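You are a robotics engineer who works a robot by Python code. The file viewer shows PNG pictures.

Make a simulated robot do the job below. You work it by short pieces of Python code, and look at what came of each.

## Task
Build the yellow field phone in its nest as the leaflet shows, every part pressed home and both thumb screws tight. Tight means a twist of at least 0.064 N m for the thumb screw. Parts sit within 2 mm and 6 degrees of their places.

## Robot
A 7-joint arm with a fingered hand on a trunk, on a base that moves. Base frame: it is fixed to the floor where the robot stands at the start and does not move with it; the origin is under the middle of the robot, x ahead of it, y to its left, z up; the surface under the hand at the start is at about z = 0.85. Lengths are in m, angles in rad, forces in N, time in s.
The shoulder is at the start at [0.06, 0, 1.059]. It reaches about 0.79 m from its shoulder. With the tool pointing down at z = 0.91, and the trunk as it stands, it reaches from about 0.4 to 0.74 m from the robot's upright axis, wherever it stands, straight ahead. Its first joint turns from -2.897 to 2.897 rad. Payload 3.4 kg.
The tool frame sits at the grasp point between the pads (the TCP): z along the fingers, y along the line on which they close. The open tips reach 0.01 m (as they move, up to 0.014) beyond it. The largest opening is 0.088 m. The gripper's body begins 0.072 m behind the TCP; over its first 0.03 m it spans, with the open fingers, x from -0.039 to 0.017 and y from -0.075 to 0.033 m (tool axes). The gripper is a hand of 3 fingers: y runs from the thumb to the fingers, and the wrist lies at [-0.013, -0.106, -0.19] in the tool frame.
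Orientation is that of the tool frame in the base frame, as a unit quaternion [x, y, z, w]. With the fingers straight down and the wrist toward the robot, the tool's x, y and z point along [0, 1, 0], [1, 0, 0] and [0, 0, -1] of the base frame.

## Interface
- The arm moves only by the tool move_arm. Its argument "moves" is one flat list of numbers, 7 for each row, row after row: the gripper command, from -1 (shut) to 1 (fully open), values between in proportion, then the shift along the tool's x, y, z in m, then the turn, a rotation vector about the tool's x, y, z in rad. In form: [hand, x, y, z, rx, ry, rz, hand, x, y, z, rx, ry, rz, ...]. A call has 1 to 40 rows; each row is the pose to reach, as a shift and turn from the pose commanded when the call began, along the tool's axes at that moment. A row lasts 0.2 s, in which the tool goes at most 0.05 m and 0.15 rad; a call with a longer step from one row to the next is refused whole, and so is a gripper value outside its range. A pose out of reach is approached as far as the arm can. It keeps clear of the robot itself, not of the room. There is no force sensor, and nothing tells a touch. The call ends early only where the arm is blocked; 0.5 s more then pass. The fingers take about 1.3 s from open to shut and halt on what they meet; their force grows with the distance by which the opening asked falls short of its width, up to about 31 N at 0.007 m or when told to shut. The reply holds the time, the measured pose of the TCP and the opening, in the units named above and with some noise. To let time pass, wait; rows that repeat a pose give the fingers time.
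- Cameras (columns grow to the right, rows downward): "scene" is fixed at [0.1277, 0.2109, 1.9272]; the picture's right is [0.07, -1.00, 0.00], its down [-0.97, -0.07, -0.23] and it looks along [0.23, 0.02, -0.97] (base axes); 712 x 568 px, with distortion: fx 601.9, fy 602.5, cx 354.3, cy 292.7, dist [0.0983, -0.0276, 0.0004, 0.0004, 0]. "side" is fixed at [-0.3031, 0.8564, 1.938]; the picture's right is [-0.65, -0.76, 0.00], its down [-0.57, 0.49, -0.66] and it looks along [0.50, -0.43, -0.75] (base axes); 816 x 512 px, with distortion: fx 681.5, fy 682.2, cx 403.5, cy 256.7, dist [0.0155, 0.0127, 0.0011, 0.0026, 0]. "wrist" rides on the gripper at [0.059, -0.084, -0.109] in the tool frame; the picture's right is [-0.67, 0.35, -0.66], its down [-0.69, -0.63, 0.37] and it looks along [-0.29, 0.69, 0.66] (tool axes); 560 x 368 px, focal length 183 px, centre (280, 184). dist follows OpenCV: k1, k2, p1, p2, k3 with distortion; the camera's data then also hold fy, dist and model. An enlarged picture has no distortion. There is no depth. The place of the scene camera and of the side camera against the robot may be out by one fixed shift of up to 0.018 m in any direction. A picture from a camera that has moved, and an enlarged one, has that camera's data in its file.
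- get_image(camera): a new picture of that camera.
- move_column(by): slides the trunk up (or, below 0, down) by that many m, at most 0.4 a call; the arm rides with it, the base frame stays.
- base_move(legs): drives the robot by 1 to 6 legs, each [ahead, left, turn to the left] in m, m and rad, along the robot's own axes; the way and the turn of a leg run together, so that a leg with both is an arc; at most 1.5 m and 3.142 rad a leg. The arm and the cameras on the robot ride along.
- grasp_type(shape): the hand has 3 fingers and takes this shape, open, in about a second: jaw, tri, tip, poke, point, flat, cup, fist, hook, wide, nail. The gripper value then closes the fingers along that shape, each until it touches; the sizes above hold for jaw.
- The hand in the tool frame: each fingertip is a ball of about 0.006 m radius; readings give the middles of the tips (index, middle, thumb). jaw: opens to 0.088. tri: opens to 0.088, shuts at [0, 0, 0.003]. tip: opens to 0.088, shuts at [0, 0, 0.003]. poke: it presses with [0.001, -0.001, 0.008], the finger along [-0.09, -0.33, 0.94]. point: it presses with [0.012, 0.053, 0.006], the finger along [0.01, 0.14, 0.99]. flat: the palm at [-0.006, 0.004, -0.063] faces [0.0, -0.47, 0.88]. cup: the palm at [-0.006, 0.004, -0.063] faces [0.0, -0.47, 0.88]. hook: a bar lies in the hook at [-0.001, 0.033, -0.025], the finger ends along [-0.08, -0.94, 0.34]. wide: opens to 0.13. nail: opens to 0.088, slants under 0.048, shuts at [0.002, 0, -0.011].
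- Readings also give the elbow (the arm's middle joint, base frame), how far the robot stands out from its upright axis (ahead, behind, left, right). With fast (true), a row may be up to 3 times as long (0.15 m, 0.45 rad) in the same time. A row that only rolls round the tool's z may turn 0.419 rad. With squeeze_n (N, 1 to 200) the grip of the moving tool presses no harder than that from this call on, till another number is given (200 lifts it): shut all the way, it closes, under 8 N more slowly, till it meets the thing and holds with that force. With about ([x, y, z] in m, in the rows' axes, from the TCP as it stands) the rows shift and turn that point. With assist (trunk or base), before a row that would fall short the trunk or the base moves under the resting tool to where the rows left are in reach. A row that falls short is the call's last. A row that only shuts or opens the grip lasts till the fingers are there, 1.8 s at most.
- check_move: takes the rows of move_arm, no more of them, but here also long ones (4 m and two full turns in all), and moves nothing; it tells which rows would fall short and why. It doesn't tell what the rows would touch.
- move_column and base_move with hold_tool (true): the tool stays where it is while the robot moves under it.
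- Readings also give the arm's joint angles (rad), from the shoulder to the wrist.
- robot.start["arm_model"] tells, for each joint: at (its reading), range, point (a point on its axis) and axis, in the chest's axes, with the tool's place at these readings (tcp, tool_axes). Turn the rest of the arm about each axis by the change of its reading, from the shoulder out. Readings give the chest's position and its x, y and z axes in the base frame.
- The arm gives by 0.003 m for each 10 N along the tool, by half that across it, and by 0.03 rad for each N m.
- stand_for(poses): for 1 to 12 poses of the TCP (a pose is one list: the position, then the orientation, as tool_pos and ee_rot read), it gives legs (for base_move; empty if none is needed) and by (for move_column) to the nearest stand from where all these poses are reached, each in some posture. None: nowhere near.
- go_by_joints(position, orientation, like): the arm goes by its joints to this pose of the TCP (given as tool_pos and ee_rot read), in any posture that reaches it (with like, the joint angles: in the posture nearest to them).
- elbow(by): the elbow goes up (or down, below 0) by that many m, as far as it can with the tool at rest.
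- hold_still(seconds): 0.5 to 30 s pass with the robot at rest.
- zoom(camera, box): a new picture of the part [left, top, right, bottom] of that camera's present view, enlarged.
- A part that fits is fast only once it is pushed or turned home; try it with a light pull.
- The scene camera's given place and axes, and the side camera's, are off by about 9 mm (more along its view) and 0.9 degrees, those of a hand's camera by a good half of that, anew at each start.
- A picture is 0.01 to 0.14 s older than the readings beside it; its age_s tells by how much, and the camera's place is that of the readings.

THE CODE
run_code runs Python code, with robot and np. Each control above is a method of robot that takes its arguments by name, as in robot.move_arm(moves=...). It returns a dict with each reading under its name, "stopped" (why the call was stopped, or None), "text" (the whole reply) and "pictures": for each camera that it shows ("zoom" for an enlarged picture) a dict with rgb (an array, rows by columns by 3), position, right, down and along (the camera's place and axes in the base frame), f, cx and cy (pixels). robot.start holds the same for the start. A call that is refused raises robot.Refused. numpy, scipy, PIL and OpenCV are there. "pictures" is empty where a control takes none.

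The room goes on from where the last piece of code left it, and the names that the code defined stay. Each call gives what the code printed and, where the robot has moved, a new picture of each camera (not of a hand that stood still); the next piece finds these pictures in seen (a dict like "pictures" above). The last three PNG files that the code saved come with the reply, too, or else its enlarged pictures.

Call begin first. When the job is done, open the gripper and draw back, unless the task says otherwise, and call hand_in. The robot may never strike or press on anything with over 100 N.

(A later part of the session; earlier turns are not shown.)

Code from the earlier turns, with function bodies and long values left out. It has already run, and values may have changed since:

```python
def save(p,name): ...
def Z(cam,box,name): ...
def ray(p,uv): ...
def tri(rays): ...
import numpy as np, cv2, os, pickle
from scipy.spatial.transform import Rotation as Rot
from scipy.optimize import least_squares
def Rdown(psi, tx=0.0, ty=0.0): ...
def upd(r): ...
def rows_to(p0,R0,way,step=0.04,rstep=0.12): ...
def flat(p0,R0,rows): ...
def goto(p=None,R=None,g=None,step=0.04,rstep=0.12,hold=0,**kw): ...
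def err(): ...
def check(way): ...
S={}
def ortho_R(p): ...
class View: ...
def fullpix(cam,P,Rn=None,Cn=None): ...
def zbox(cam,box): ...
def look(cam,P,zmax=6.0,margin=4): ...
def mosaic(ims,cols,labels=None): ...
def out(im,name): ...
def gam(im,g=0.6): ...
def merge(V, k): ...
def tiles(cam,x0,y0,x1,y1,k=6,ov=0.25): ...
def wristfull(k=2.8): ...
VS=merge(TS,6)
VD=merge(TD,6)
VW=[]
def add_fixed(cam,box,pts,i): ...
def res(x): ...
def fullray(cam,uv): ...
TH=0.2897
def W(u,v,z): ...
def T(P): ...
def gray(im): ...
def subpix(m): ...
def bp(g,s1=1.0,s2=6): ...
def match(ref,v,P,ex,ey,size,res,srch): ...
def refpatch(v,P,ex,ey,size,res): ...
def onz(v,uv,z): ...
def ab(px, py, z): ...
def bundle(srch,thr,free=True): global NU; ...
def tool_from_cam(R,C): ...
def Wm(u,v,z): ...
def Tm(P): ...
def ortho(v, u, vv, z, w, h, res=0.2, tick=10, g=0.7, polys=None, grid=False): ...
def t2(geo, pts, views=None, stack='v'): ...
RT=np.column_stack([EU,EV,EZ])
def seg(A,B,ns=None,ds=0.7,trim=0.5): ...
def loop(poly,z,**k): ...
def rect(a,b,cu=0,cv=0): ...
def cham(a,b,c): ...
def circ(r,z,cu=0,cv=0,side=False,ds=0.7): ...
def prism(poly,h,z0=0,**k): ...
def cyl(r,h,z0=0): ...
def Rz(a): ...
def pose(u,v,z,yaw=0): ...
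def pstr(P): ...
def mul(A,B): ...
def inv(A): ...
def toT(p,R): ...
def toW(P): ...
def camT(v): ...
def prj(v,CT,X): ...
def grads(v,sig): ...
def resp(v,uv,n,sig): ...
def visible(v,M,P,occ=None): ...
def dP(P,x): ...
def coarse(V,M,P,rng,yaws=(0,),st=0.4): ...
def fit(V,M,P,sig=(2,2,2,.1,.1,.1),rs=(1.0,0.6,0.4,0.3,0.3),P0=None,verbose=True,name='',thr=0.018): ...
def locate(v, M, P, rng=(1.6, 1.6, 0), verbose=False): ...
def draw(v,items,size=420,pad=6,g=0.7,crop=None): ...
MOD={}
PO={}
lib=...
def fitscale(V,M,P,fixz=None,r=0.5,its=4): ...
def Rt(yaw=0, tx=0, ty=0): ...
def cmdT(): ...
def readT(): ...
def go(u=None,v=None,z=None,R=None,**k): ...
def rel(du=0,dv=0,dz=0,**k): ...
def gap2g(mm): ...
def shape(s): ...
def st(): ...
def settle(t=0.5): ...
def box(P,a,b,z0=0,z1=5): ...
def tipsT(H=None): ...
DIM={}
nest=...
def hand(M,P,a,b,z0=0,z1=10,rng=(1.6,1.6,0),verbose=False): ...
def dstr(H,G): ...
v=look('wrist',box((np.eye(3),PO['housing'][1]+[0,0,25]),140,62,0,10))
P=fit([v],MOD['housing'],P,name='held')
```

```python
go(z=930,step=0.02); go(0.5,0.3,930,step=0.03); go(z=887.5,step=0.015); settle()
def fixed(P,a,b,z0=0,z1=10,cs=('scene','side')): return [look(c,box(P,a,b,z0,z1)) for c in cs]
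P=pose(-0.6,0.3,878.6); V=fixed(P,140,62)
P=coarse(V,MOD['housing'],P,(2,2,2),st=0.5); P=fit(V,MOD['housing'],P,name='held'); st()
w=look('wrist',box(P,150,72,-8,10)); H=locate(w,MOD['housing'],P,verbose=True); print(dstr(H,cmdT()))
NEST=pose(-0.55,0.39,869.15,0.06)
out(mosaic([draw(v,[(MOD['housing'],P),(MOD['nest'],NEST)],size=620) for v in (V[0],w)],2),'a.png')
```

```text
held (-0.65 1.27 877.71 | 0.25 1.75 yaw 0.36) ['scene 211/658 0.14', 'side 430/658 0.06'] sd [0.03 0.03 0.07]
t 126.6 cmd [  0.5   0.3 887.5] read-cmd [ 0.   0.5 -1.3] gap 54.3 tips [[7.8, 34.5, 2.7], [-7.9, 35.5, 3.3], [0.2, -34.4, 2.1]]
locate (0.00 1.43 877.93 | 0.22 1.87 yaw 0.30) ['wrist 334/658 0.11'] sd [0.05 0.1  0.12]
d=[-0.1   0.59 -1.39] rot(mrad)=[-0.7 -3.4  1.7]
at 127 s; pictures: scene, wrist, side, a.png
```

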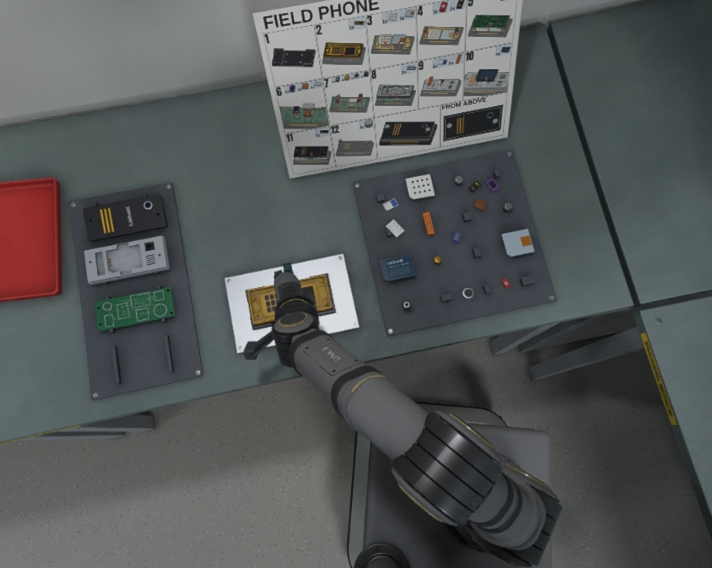

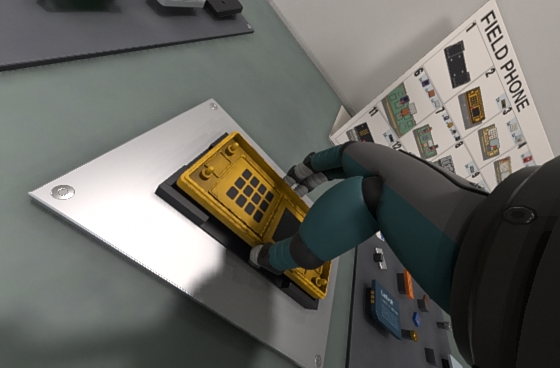

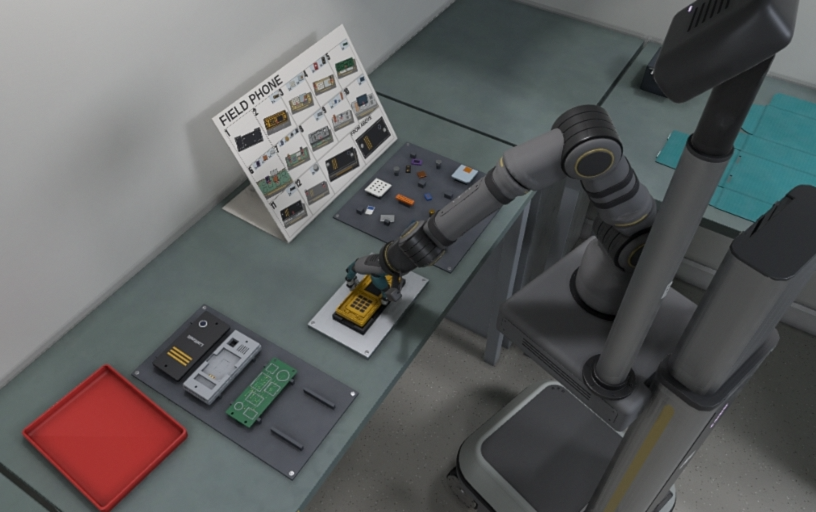

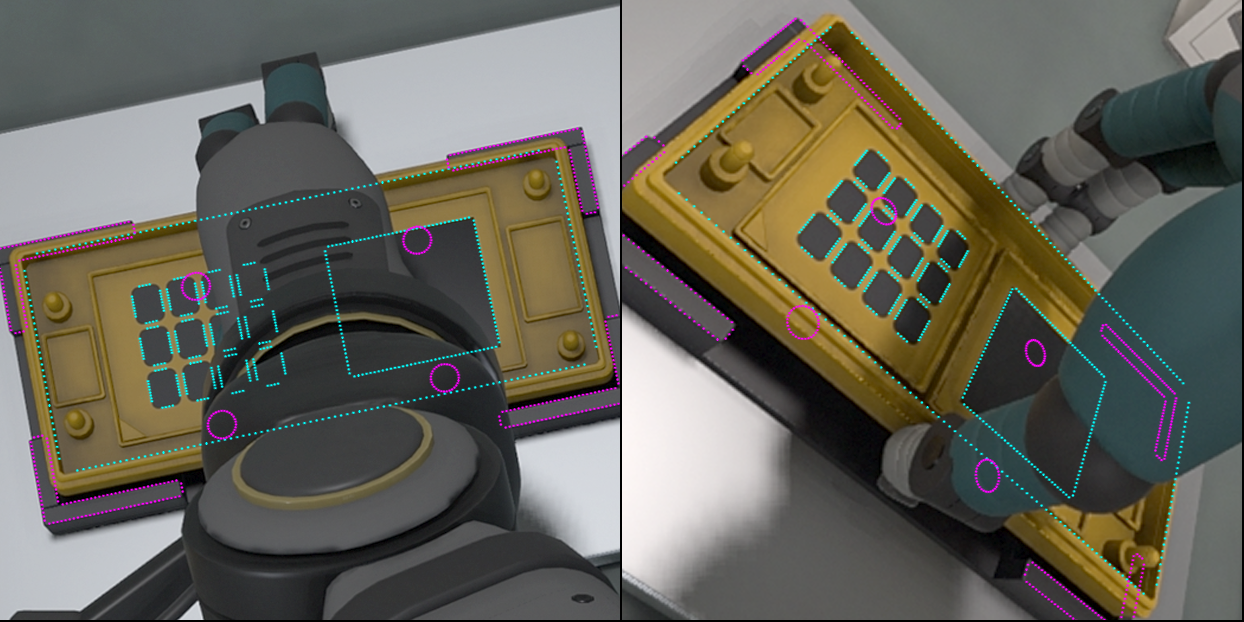

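```python
lib=r'''
def correct(P,G,rot=True,**k):
    if not rot: G=(P[0],G[1])
    C=mul(mul(G,inv(P)),cmdT()); p,R=toW(C); U,_,Vt=np.linalg.svd(R); k.setdefault('step',0.004); k.setdefault('rstep',0.03)
    goto(p,U@Vt,**k); settle(); return G
def hand(M,P,a,b,z0=0,z1=10,rng=(1.6,1.6,0),verbose=False):
    v=look('wrist',box(P,a,b,z0,z1)); H=locate(v,M,P,rng,verbose); v.H=H; return v
def dstr(H,G): return 'd=%s rot(mrad)=%s'%((H[1]-G[1]).round(2),(Rot.from_matrix(H[0]@G[0].T).as_rotvec()*1000).round(1))
def fixed(P,a,b,z0=0,z1=10,cs=('scene','side')): return [look(c,box(P,a,b,z0,z1)) for c in cs]
def meas(n,P,a,b,h=10,rng=(1.2,1.2,1.2),yaws=(0,),**k):
    global LV
    LV=fixed(P,a,b,0,h); Q=coarse(LV,MOD[n],P,rng,yaws); return fit(LV,MOD[n],Q,name=n,**k)
def up(P,dz,du=0,dv=0): return P[0],P[1]+np.array([du,dv,dz])
'''
open('/workdir/lib7.py','a').write(lib); exec(lib)
for dz in (7.5,7.0):
    G=correct(P,up(NEST,dz)); P=meas('housing',G,140,62)
for i in range(3):
    if np.linalg.norm((P[1]-NEST[1])[:2])<0.25: break
    G=correct(P,up(NEST,6.8)); P=meas('housing',G,140,62)
rel(dz=-2.5,step=0.002); settle(); P=meas('housing',up(P,-2.5),140,62); st()
```

```text
housing (-0.42 0.75 877.18 | -0.21 0.09 yaw -0.91) ['scene 188/658 0.15', 'side 402/658 0.08'] sd [0.03 0.04 0.07]
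housing (-0.57 0.06 876.14 | 0.23 -0.17 yaw -0.00) ['scene 207/658 0.14', 'side 397/658 0.07'] sd [0.03 0.04 0.07]
housing (-0.16 0.47 875.30 | 0.45 -0.12 yaw 0.83) ['scene 206/658 0.13', 'side 392/658 0.07'] sd [0.03 0.04 0.07]
housing (-0.36 0.61 876.00 | -0.42 -0.07 yaw -0.05) ['scene 204/658 0.12', 'side 399/658 0.07'] sd [0.03 0.04 0.07]
housing (-0.57 0.35 876.71 | 0.19 0.36 yaw -0.13) ['scene 226/658 0.12', 'side 400/658 0.07'] sd [0.03 0.04 0.07]
housing (0.01 -0.27 873.71 | -0.17 -1.93 yaw -0.53) ['scene 226/658 0.12', 'side 399/658 0.07'] sd [0.03 0.03 0.07]
t 133.9 cmd [ -0.35  -0.86 883.34] read-cmd [ 0.4 -0.6 -0.9] gap 53.3 tips [[6.4, 35.2, 2.8], [-7.9, 35.5, 3.3], [0.6, -34.5, 2.5]]
at 134 s; pictures: scene, wrist, side, 381_zoom.png, 384_zoom.png, 385_zoom.png
```

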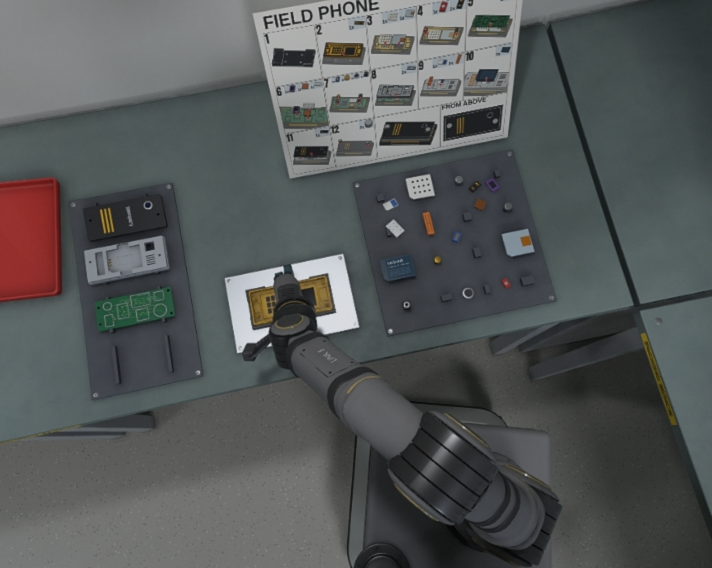

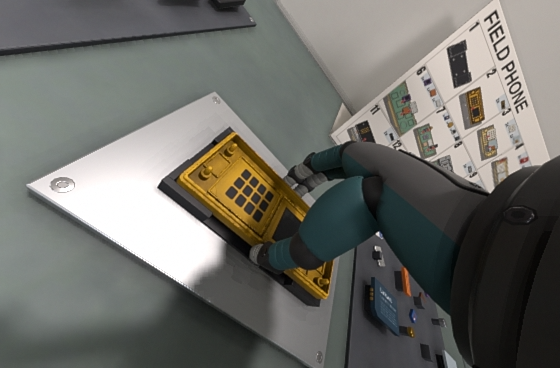

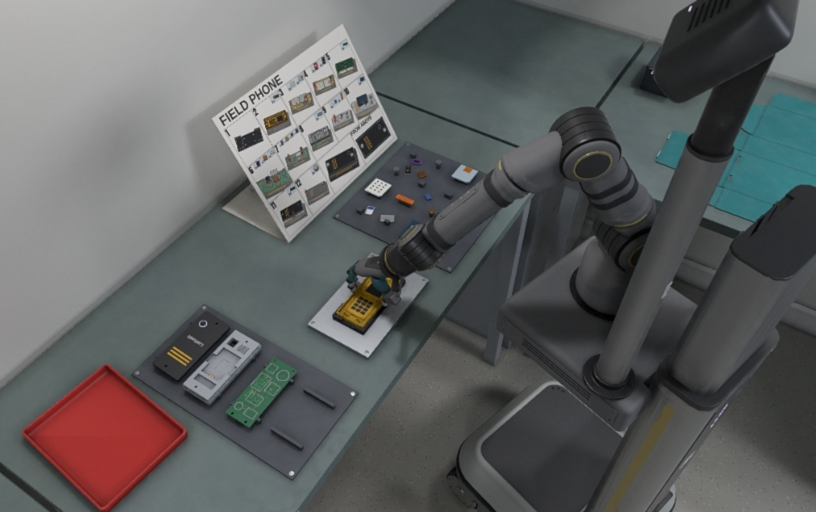

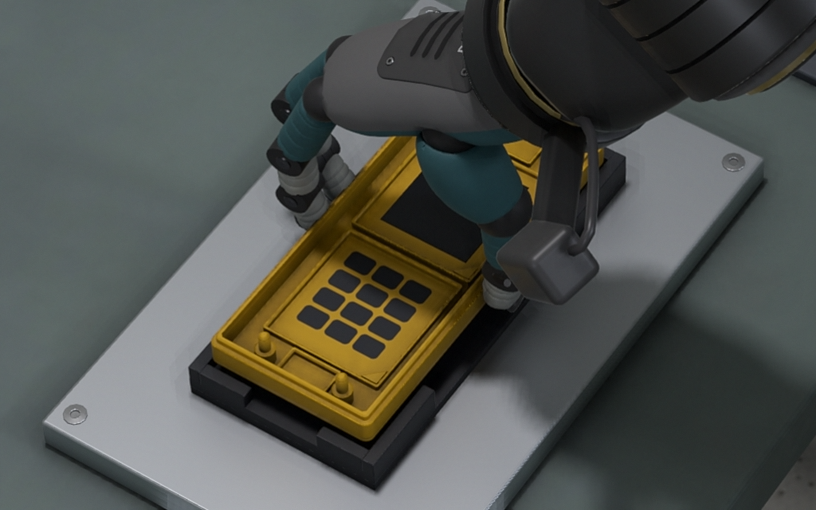

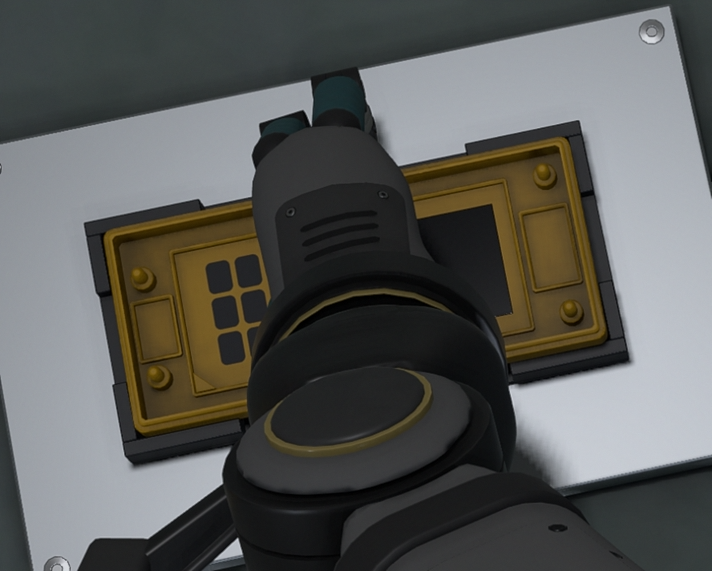

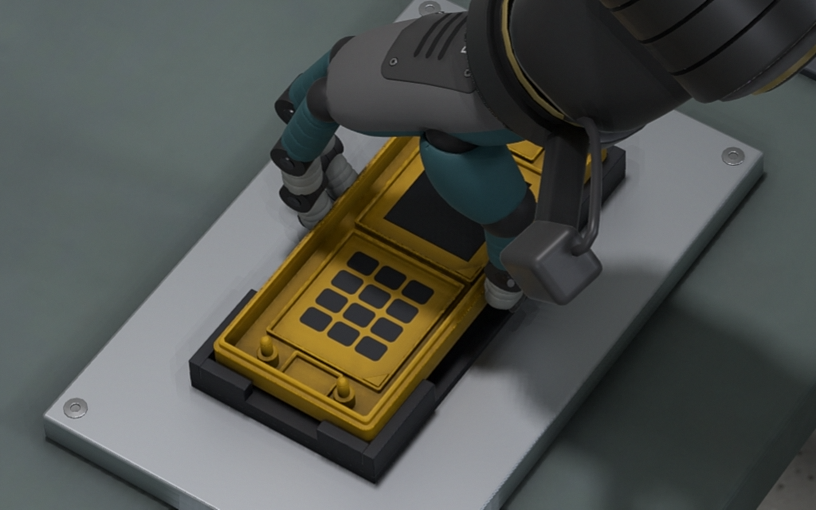

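```python
def blank(): out(np.zeros((8,8,3),np.uint8),'a.png')
rel(du=-0.7,dv=0.9,step=0.001); settle(); P=meas('housing',up(P,0,-0.5,0.7),140,62); st()
out(draw(LV[1],[(MOD['housing'],P)],size=500),'a.png')
```

```text
housing (-0.82 0.65 874.36 | -0.17 -0.66 yaw -0.21) ['scene 212/658 0.13', 'side 403/658 0.07'] sd [0.03 0.04 0.07]
t 135.1 cmd [ -1.05   0.04 883.34] read-cmd [ 1.5  0.8 -1.2] gap 53.3 tips [[6.4, 35.2, 2.8], [-7.9, 35.5, 3.3], [0.6, -34.5, 2.5]]
at 135 s; pictures: scene, wrist, side, a.png
```

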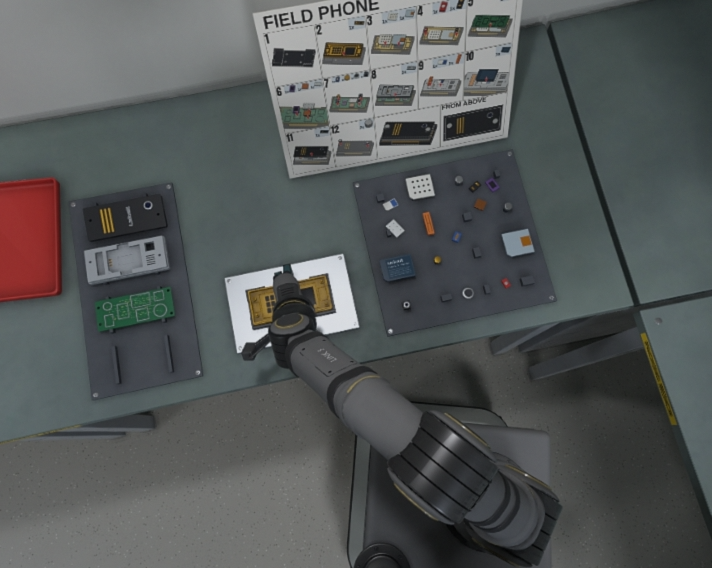

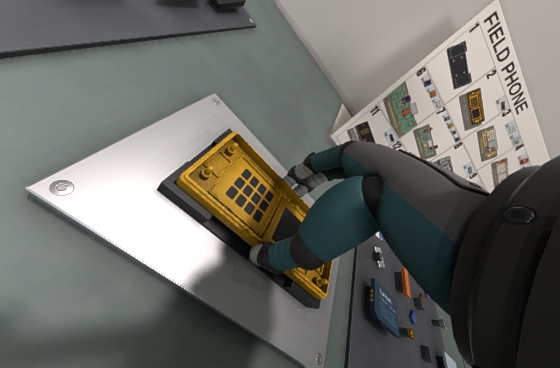

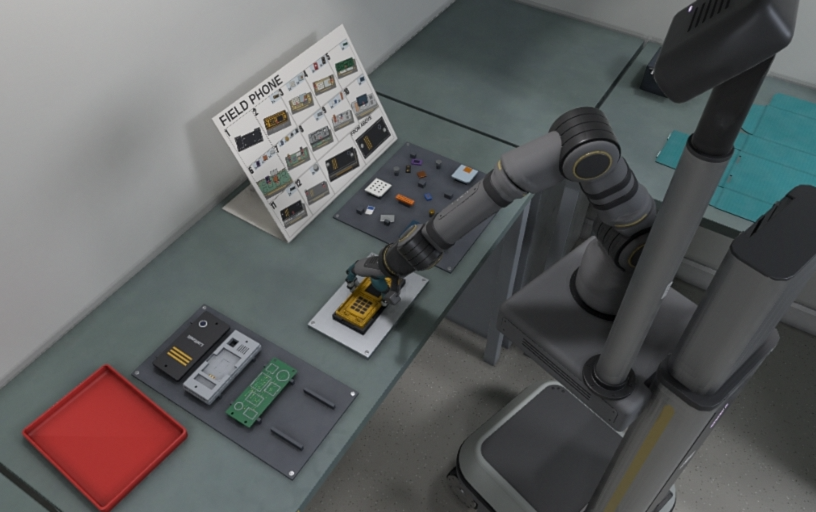

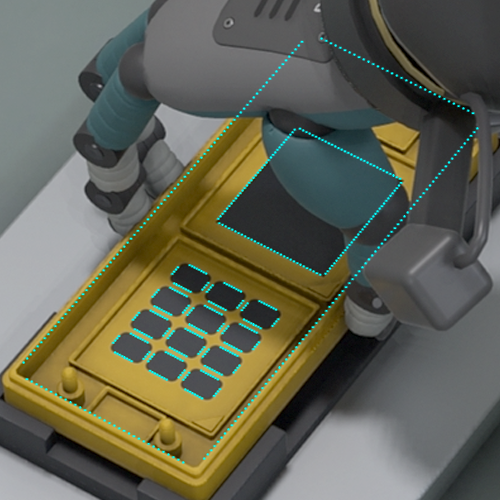

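```python
for i in range(3):
    rel(dz=-2.0,step=0.001); settle(); P=meas('housing',up(P,-1.5),140,62); st()
    if abs(Rot.from_matrix(P[0]).as_euler('xyz',degrees=True)[1])>1.6 or P[1][2]<869.5: break
out(draw(LV[1],[(MOD['housing'],P)],size=500),'a.png')
```

```text
housing (-0.94 0.95 872.30 | -0.10 1.02 yaw 0.03) ['scene 214/658 0.12', 'side 404/658 0.06'] sd [0.03 0.04 0.07]
t 136.2 cmd [ -1.05   0.04 881.34] read-cmd [-0.   1.2 -0.4] gap 53.3 tips [[6.4, 35.2, 2.8], [-7.9, 35.5, 3.3], [0.6, -34.5, 2.5]]
housing (-0.86 0.67 869.94 | -0.11 0.25 yaw -0.16) ['scene 206/658 0.14', 'side 388/658 0.07'] sd [0.03 0.04 0.07]
t 137.6 cmd [ -1.05   0.04 879.34] read-cmd [ 0.9  0.  -0.2] gap 53.2 tips [[6.4, 35.2, 2.8], [-7.9, 35.5, 3.3], [0.6, -34.5, 2.5]]
housing (-0.89 0.69 869.51 | 0.17 -0.03 yaw -0.14) ['scene 198/658 0.15', 'side 410/658 0.07'] sd [0.03 0.04 0.07]
t 138.7 cmd [ -1.05   0.04 877.34] read-cmd [-0.  -0.2  0.7] gap 53.2 tips [[6.4, 35.2, 2.8], [-7.9, 35.5, 3.3], [0.6, -34.5, 2.5]]
at 139 s; pictures: scene, wrist, side, a.png
```

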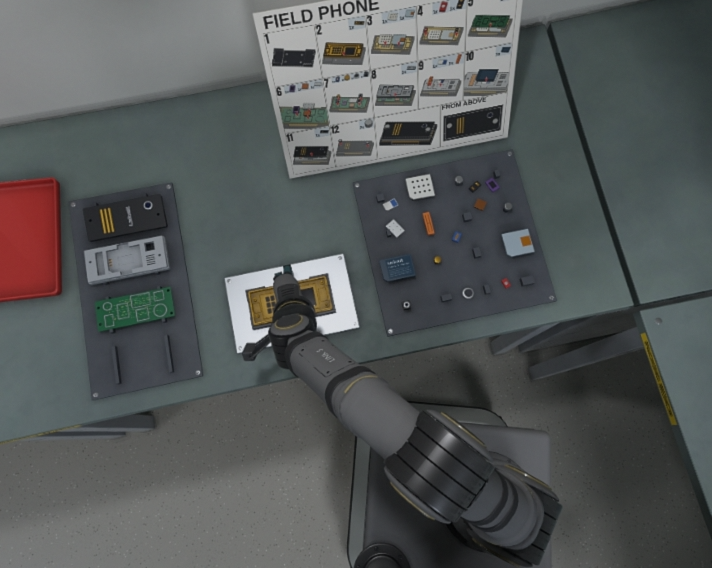

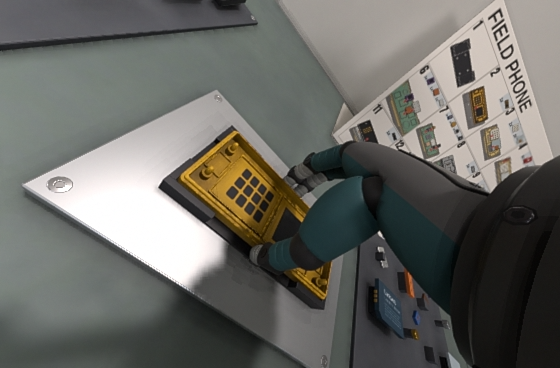

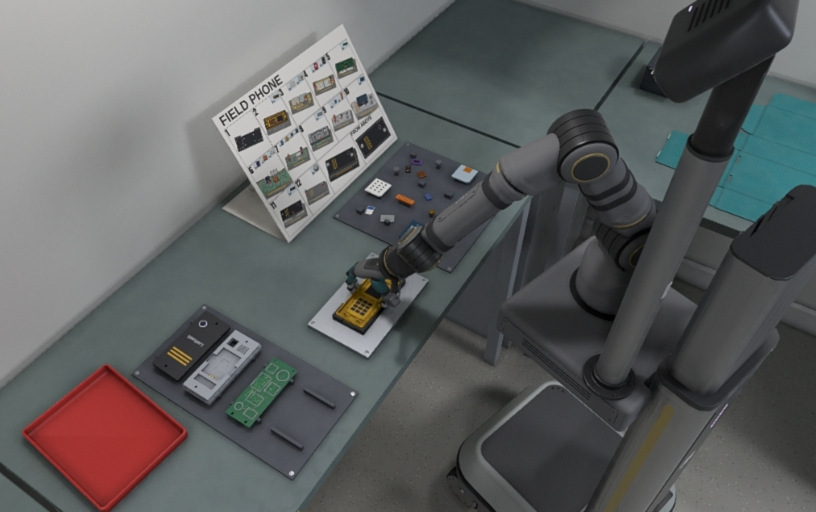

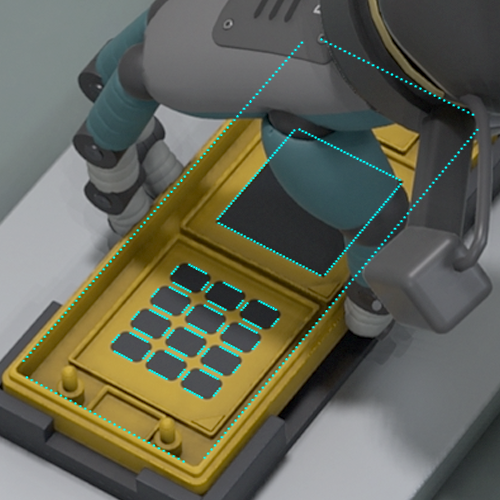

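```python
rel(dz=-3.0,step=0.001); settle(); P=meas('housing',P,140,62); st()
rel(dz=4.0,step=0.001); settle(); P=meas('housing',P,140,62); st()
rel(dz=2.0,step=0.001); settle(); P=meas('housing',P,140,62,rng=(1.2,1.2,2)); st()
blank()
```

```text
housing (-0.92 0.80 869.44 | 0.27 -0.01 yaw -0.08) ['scene 213/658 0.13', 'side 390/658 0.08'] sd [0.03 0.04 0.07]
t 140.2 cmd [ -1.05   0.04 874.34] read-cmd [0.3 0.2 2.6] gap 53.1 tips [[6.7, 33.9, 3.7], [-7.9, 35.5, 3.3], [0.6, -34.5, 2.5]]
housing (-0.91 0.92 869.58 | 0.07 -0.03 yaw 0.02) ['scene 223/658 0.12', 'side 405/658 0.07'] sd [0.03 0.03 0.06]
t 141.7 cmd [ -1.05   0.04 878.34] read-cmd [ 0.3  1.  -0. ] gap 53.1 tips [[6.7, 35.4, 3.4], [-7.9, 35.5, 3.3], [0.6, -34.5, 2.5]]
housing (-0.79 0.70 870.83 | -0.04 -0.92 yaw -0.13) ['scene 222/658 0.12', 'side 389/658 0.07'] sd [0.03 0.04 0.07]
t 142.9 cmd [ -1.05   0.04 880.34] read-cmd [ 0.2 -0.6  0.2] gap 53.1 tips [[6.7, 35.4, 3.4], [-7.9, 35.5, 3.3], [0.6, -34.5, 2.5]]
at 143 s; pictures: scene, wrist, side, a.png
```

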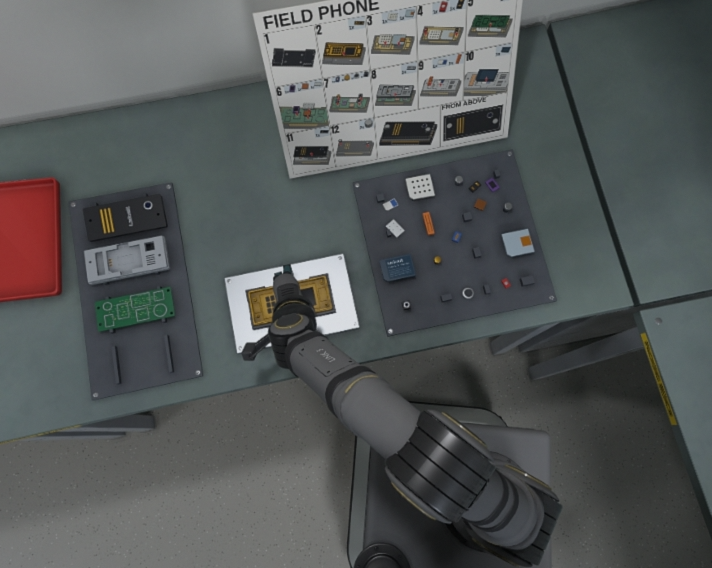

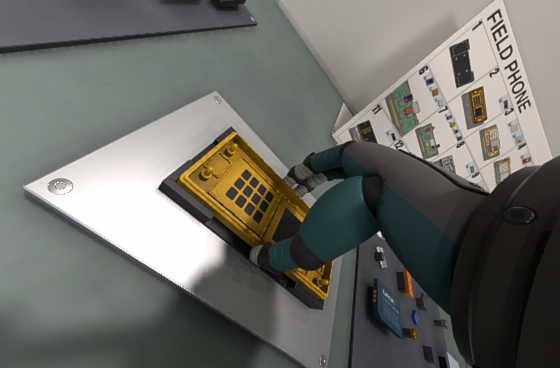

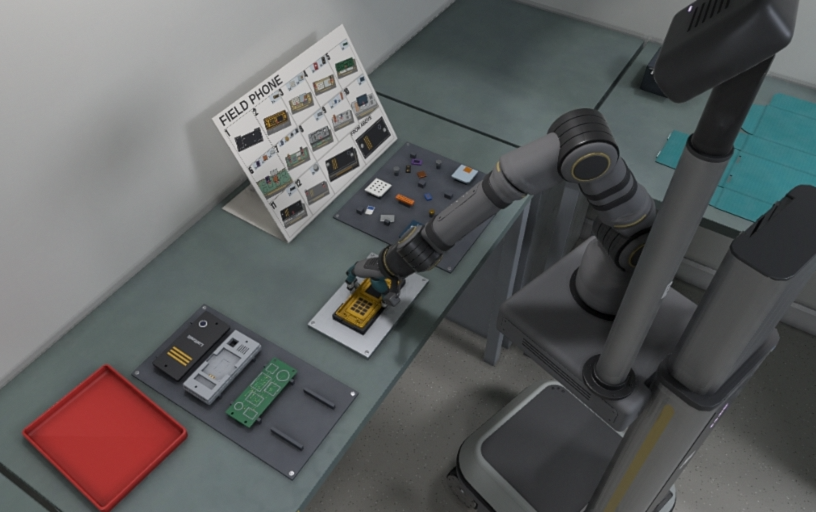

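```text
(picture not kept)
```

```python
go(-0.8,-0.3,878.3,step=0.001,squeeze_n=200); goto(hold=3); settle(); P=meas('housing',up(NEST,0.3),140,62); st()
for z in (874,870):
    go(z=z,step=0.001); settle(1.0); P=meas('housing',P,140,62); st()
go(z=878.3,step=0.002); goto(hold=2,squeeze_n=12); settle(); P=meas('housing',P,140,62); st()
rel(dz=2.0,step=0.001); settle(); P=meas('housing',P,140,62,rng=(1.2,1.2,2)); st()
blank()
```

```text
housing (-0.84 0.40 869.46 | 0.24 -0.04 yaw -0.20) ['scene 229/658 0.12', 'side 401/658 0.07'] sd [0.03 0.03 0.07]
t 145.2 cmd [ -0.8  -0.3 878.3] read-cmd [0.7 0.9 0.1] gap 47.4 tips [[6.2, 33.6, 2.9], [-7.4, 33.7, 2.7], [-0.2, -34.1, 2.3]]
housing (-0.78 0.43 869.47 | 0.26 -0.08 yaw -0.22) ['scene 224/658 0.12', 'side 407/658 0.07'] sd [0.03 0.03 0.06]
t 147.4 cmd [ -0.8  -0.3 874. ] read-cmd [0.4 0.  3.3] gap 47.2 tips [[6.2, 33.6, 2.9], [-7.4, 33.7, 2.7], [0.2, -33.7, 1.9]]
housing (-0.86 0.43 869.39 | 0.24 0.02 yaw -0.15) ['scene 236/658 0.12', 'side 397/658 0.07'] sd [0.03 0.04 0.07]
t 149.5 cmd [ -0.8  -0.3 870. ] read-cmd [-0.2 -0.1  6.5] gap 47.1 tips [[7.4, 34.3, 2.7], [-7.4, 33.7, 2.7], [0.2, -33.7, 1.9]]
housing (-0.96 0.21 869.53 | 0.08 0.01 yaw 0.00) ['scene 195/658 0.13', 'side 402/658 0.07'] sd [0.03 0.04 0.07]
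t 152.4 cmd [ -0.8  -0.3 878.3] read-cmd [-0.5  0.7 -0.7] gap 54.3 tips [[6.9, 33.9, 3.6], [-8.0, 34.1, 4.0], [-0.8, -35.0, 2.3]]
housing (-0.89 0.13 871.41 | -0.23 -1.16 yaw 0.03) ['scene 210/658 0.12', 'side 406/658 0.07'] sd [0.03 0.04 0.07]
t 153.9 cmd [ -0.8  -0.3 880.3] read-cmd [ 0.6 -0.1 -0.2] gap 54.3 tips [[6.9, 33.9, 3.6], [-8.0, 34.1, 4.0], [-0.8, -35.0, 2.3]]
at 154 s; pictures: scene, wrist, side, a.png
```

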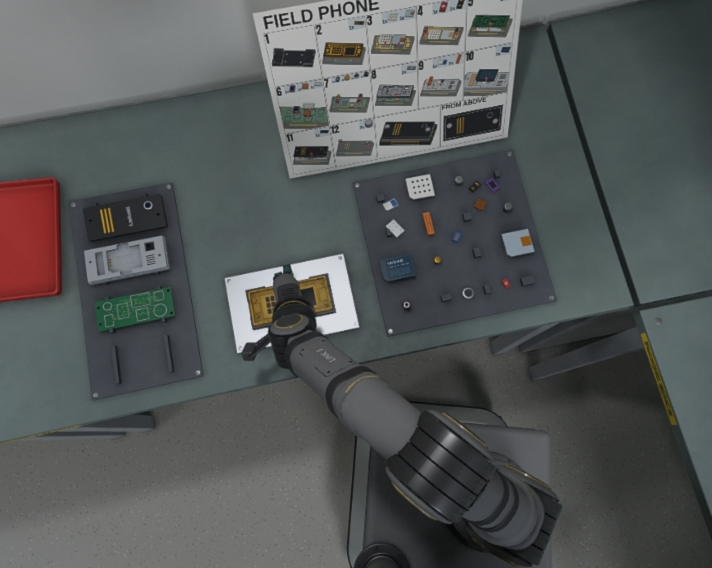

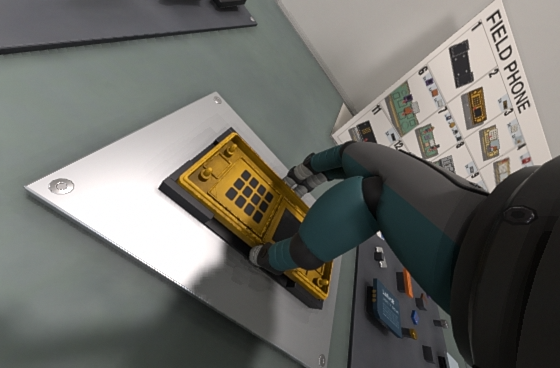

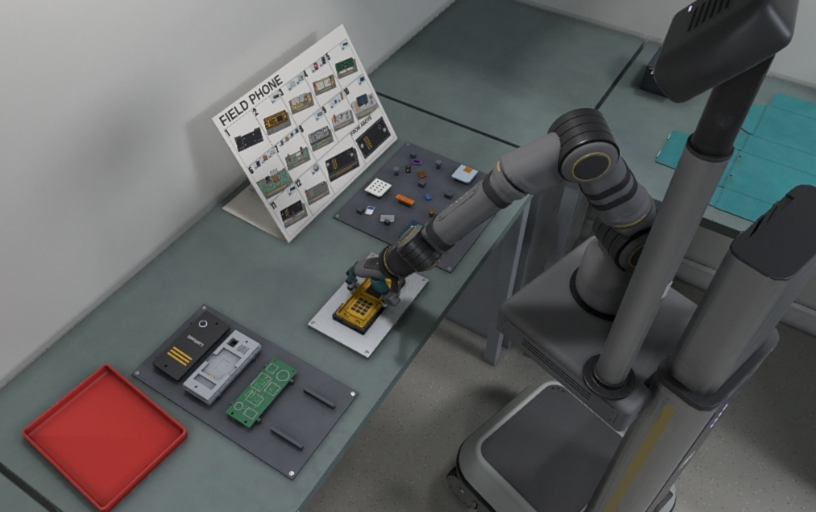

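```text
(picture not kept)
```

```python
go(-0.5,-0.1,877.3,step=0.001); settle(); goto(g=gap2g(72),hold=3); go(z=950,step=0.02)
go(150,100,960,Rt(60)); shape('tip'); 
print(check([(Wm(273.7,163.4,920),Rt(88.9)),(Wm(273.7,163.4,875),Rt(88.9)),(Wm(273.7,163.4,940),Rt(88.9)),(Wm(-28,0,940),Rt(90)),(Wm(-28,0,880),Rt(90)),(Wm(-60,0,880),Rt(90)),(Wm(60,0,880),Rt(90))]))
go(273.7,163.4,930,Rt(88.9),g=gap2g(54)); settle()
PO['housing']=meas('housing',up(NEST,0.3),140,62); VH=LV
rims=[]
for (cu,a,b) in [(-27.9,48,44),(24.05,50,46),(-60,12,18),(58.5,14,24)]:
    rims+=loop(rect(a+1.1,b+1.1,cu,0),3.7,ds=1.0)+loop(rect(a-1.1,b-1.1,cu,0),3.7,ds=1.0)
MOD['rims']=np.array(rims)
out(np.vstack([ortho(v,0,0,873.2,150,70,0.14,polys=[([tuple(PO['housing'][0]@np.array([x,y,3.7])+PO['housing'][1]) for x,y in rect(a,b,cu,0)],(0,0,255)) for (cu,a,b) in [(-27.9,48,44),(24.05,50,46),(-60,12,18),(58.5,14,24)]]) for v in VH]),'a.png')
```

```text
would fall short: row 1, 3 (row 1: the arm is stretched; short by 0.006 m and 0.017 rad; another posture of the arm reaches the last pose; with assist the robot looks for a place from which the rows are in reach)
fingertips at the last pose, as now bent (base frame): [[0.364, 0.337, 0.878], [0.386, 0.29, 0.918], [0.392, 0.243, 0.879]]
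housing (-0.96 0.10 869.55 | 0.35 -0.12 yaw -0.02) ['scene 418/658 0.11', 'side 481/658 0.09'] sd [0.02 0.03 0.05]
at 164 s; pictures: scene, wrist, side, a.png
```

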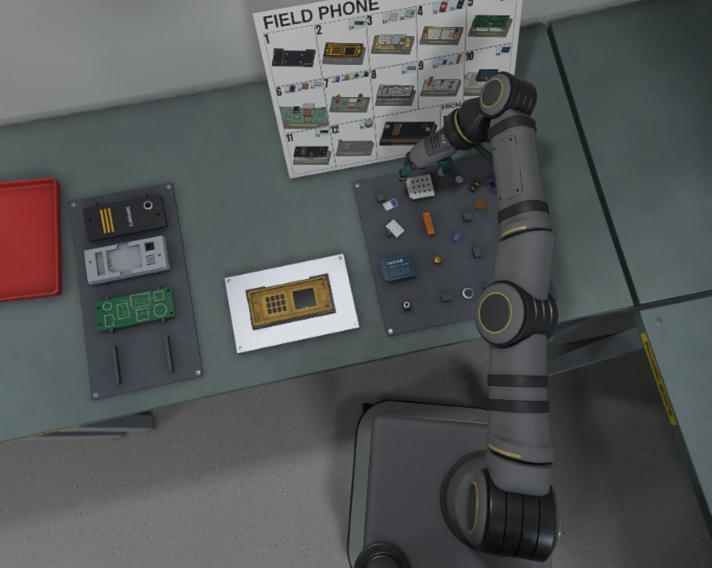

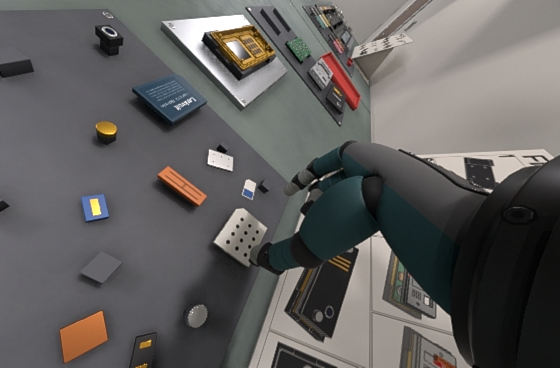

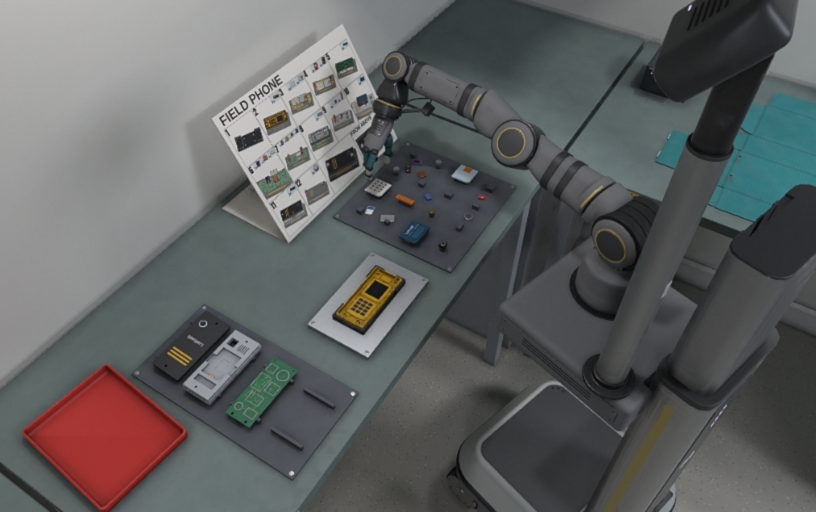

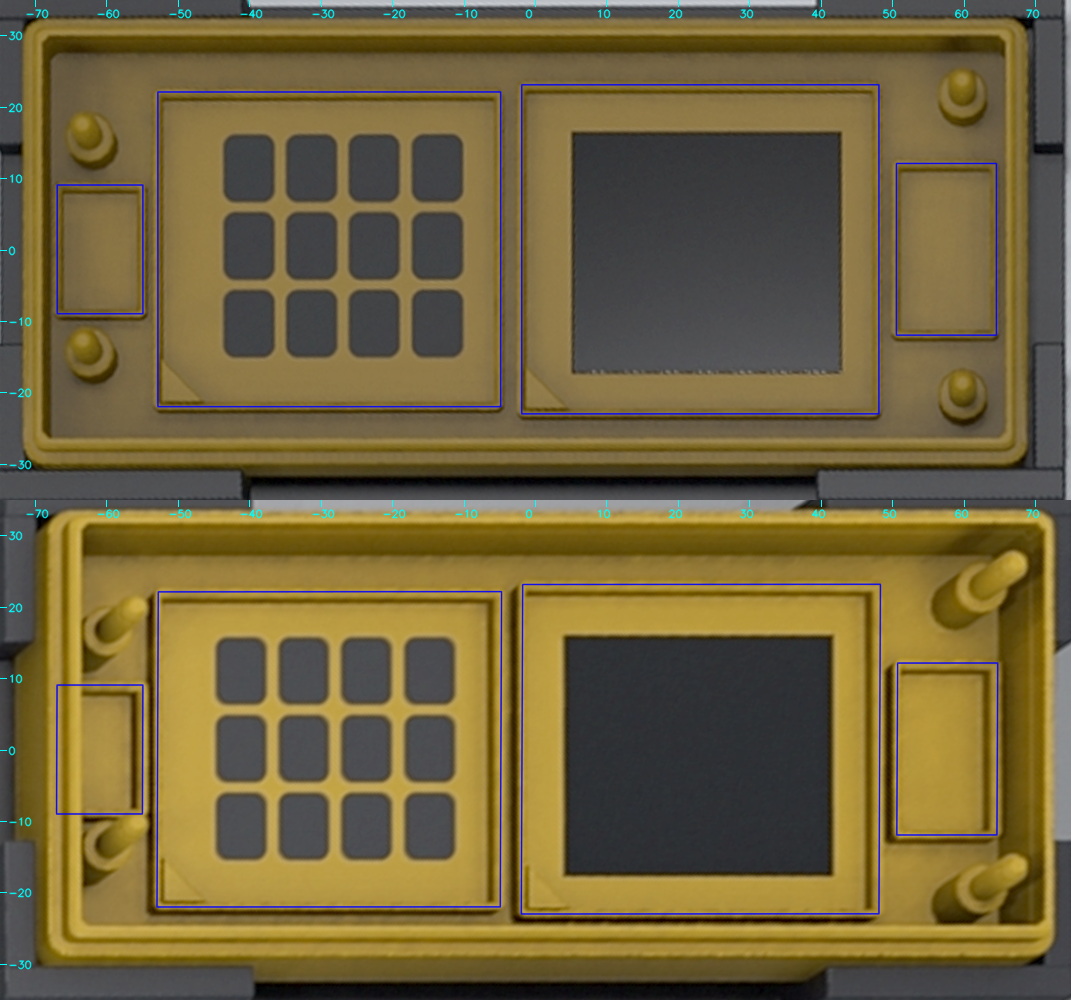

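```python
st(); print(S['r']['joint angles'], err(), S['r']['chest position'])
dots=sum([circ(1.95,3.9,-11.2+8.9*i-0.0,0.85+10.95*j) for i in range(4) for j in(-1,0,1)],[])
# dots in keypad frame from the two triangulated dots
Pk=PO['keypad']; d1=Pk[0].T@(np.array([262.46,175.39,870.15])-Pk[1]); d2=Pk[0].T@(np.array([288.9,152.95,870.19])-Pk[1]); print(d1,d2)
dots=sum([circ(1.95,3.9,d1[0]+(d2[0]-d1[0])*i/3,d1[1]+(d2[1]-d1[1])*j/2) for i in range(4) for j in range(3)],[])
MOD['keypad']=np.vstack([MOD['keypad'],dots])
fit([VS,VD],MOD['keypad'],Pk,name='kp')
v=hand(MOD['keypad'],PO['keypad'],46,42,verbose=True,rng=(2,2,2)); print(dstr(v.H,cmdT()))
print(check([(Wm(273.7,163.4,900),Rt(88.9)),(Wm(273.7,163.4,875),Rt(88.9)),(Wm(273.7,163.4,890),Rt(88.9)),(Wm(230,120,920),Rt(88.9)),(Wm(-28,0,920),Rt(90)),(Wm(-28,0,880),Rt(90))]))
out(draw(v,[(MOD['keypad'],PO['keypad'])],size=500),'a.png')
```

```text
t 164.1 cmd [273.7 163.4 930. ] read-cmd [-2.4 -2.7 -0.1] gap 54.2 tips [[0.5, 32.9, 4.1], [-6.5, -3.2, -39.2], [-0.4, -34.7, 1.7]]
[0.052, 1.325, 0.688, 0.326, -0.021, 1.621, -1.655] (array([-3.2775,  1.5172, -0.1   ]), array([  0.    ,  -0.    , -19.8065])) [-0.0009, 0.0022, 1.0582]
[-11.4511  11.7483   3.95  ] [ 15.4057 -10.1911   3.99  ]
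kp (273.57 163.29 866.47 | -0.18 0.24 yaw -1.17) ['scene 388/568 0.08', 'side 400/568 0.08'] sd [0.03 0.03 0.06]
locate (272.03 164.16 864.91 | 0.09 -0.14 yaw -1.18) ['wrist 406/563 0.08'] sd [0.08 0.06 0.17]
d=[-1.42 -3.41  0.75] rot(mrad)=[ -2.8   2.2 -17.3]
every row is in reach
fingertips at the last pose, as now bent (base frame): [[0.345, 0.414, 0.878], [0.361, 0.382, 0.92], [0.363, 0.35, 0.879]]
at 164 s; pictures: scene, wrist, side, a.png
```

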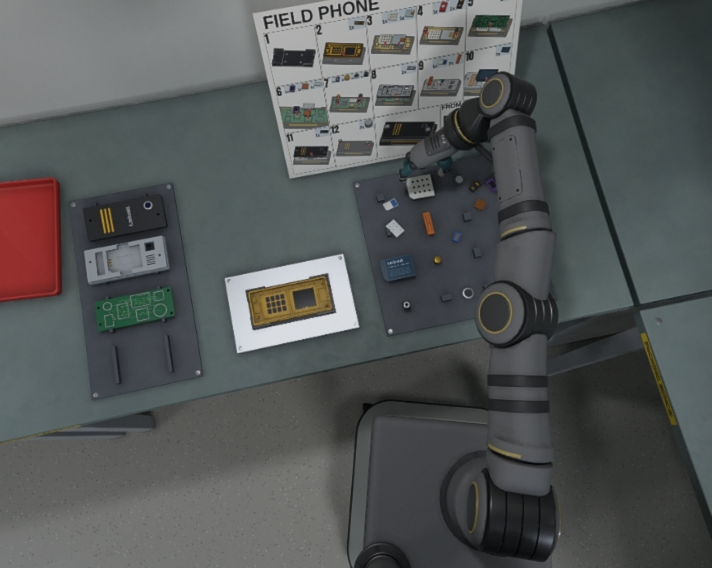

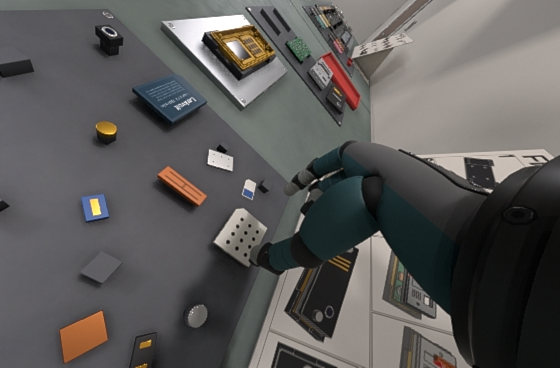

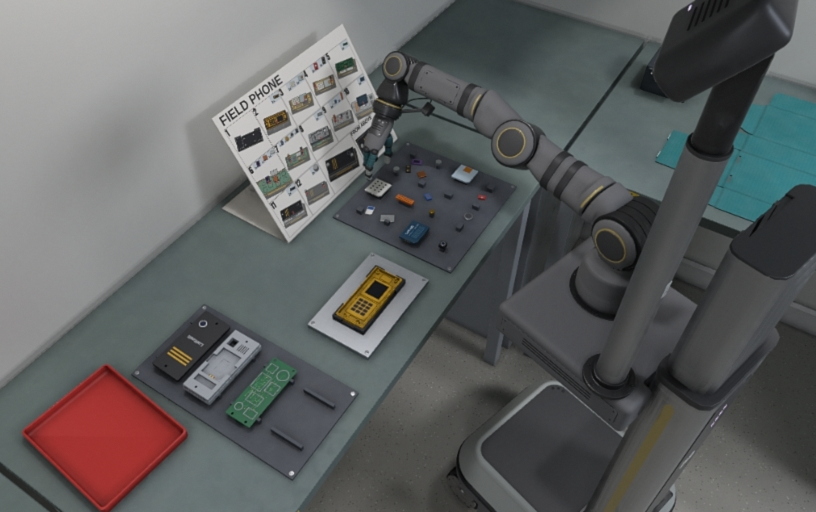

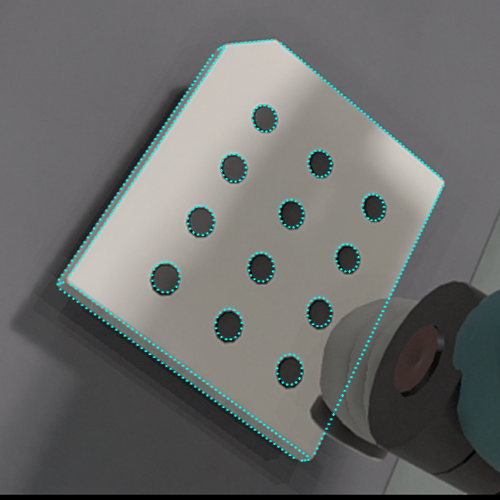

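```python
MOD['keypad']=MOD['keypad'][:-len(dots)]
lib=r'''
def toolT(u,v,z,yaw=0,tx=0,ty=0): return RT.T@Rt(yaw,tx,ty),np.array([u,v,z],float)
def servo(n,P,G,tol=0.4,its=3,rng=(2,2,2),rottol=0.012,dims=None):
    a,b,h=DIM[n] if dims is None else dims
    for i in range(its+1):
        v=hand(MOD[n],P,a+4,b+4,0,h,rng=rng); e=v.H[1]-G[1]; ro=np.linalg.norm(Rot.from_matrix(v.H[0]@G[0].T).as_rotvec())
        if (abs(e)<tol).all() and ro<rottol or i==its: break
        correct(v.H,G,rot=ro>=rottol)
    print('servo',i,dstr(v.H,G)); return v
def occl(V):
    for v in V: v.occ=[(t,6.5) for t in tipsT()]
    return V
def inhand(n,P,rng=(1.2,1.2,1.2),yaws=(0,),cs=('scene','side'),sig=(2,2,2,.1,.1,.1),wrist=True):
    # fixed cameras give the part's pose; the wrist picture is taken for the eye
    global LV
    a,b,h=DIM[n]; LV=occl(fixed(P,a,b,0,h,cs)); Q=coarse(LV,MOD[n],P,rng,yaws); Q=fit(LV,MOD[n],Q,name=n,sig=sig)
    if wrist:
        w=occl([look('wrist',box(Q,a+6,b+6,-3,h))])[0]; LV=LV+[w]
        w.Q=fit([w],MOD[n],coarse([w],MOD[n],Q,(1.2,1.2,1.2)),name='  wrist',sig=(1,1,1,.05,.05,.05))
    return Q
def show(n,P,name='a.png',size=400,extra=[],pad=8):
    out(mosaic([draw(v,[(MOD[n],getattr(v,'Q',P))]+(extra if not hasattr(v,'Q') else []),size=size,pad=pad) for v in LV],3),name)
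'''
open('/workdir/lib7.py','a').write(lib); exec(lib)
DIM['housing']=np.array([140,62,11.])
go(z=890,step=0.015); settle()
v=servo('keypad',PO['keypad'],toolT(273.7,163.4,888,88.9),tol=0.8); st()
rel(dz=-12.8,step=0.005); settle()
v=servo('keypad',PO['keypad'],toolT(273.7,163.4,875.1,88.9)); st()
goto(g=-1,hold=1,squeeze_n=5); settle(); st()
rel(dz=4,step=0.002); settle(); st()
P=inhand('keypad',up(PO['keypad'],4),rng=(1.6,1.6,4)); show('keypad',P)
```

```text
servo 3 d=[ 0.36 -1.93 -0.56] rot(mrad)=[0.1 1.5 0.2]
t 170.1 cmd [278.38 170.34 884.59] read-cmd [-5.2 -8.7  2. ] gap 54.2 tips [[0.5, 32.9, 4.1], [-6.5, -3.2, -39.2], [-0.4, -34.7, 1.7]]
servo 3 d=[ 0.07 -0.33  0.45] rot(mrad)=[7.5 0.5 0.6]
t 176.0 cmd [277.33 176.16 872.59] read-cmd [ -4.7 -13.7   2.4] gap 54.2 tips [[0.5, 32.9, 4.1], [-6.5, -3.2, -39.2], [-0.4, -34.7, 1.7]]
t 177.9 cmd [277.33 176.16 872.59] read-cmd [ -4.7 -12.1   2.8] gap 40.1 tips [[-0.4, 24.9, 2.7], [-7.7, -3.6, -46.9], [0.5, -28.0, 2.1]]
t 179.5 cmd [277.33 176.16 876.59] read-cmd [ -4.8 -12.6   0.6] gap 34.9 tips [[-0.2, 21.5, 2.7], [-7.0, -1.9, -47.3], [-0.2, -24.8, 2.4]]
keypad (276.61 162.75 869.46 | 1.92 4.96 yaw -0.39) ['scene 116/311 0.13', 'side 99/305 0.17'] sd [0.07 0.11 0.19]
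  wrist (276.13 163.78 867.22 | 0.20 5.53 yaw -0.68) ['wrist 230/320 0.05'] sd [0.17 0.11 0.26]
at 179 s; pictures: scene, wrist, side, a.png
```

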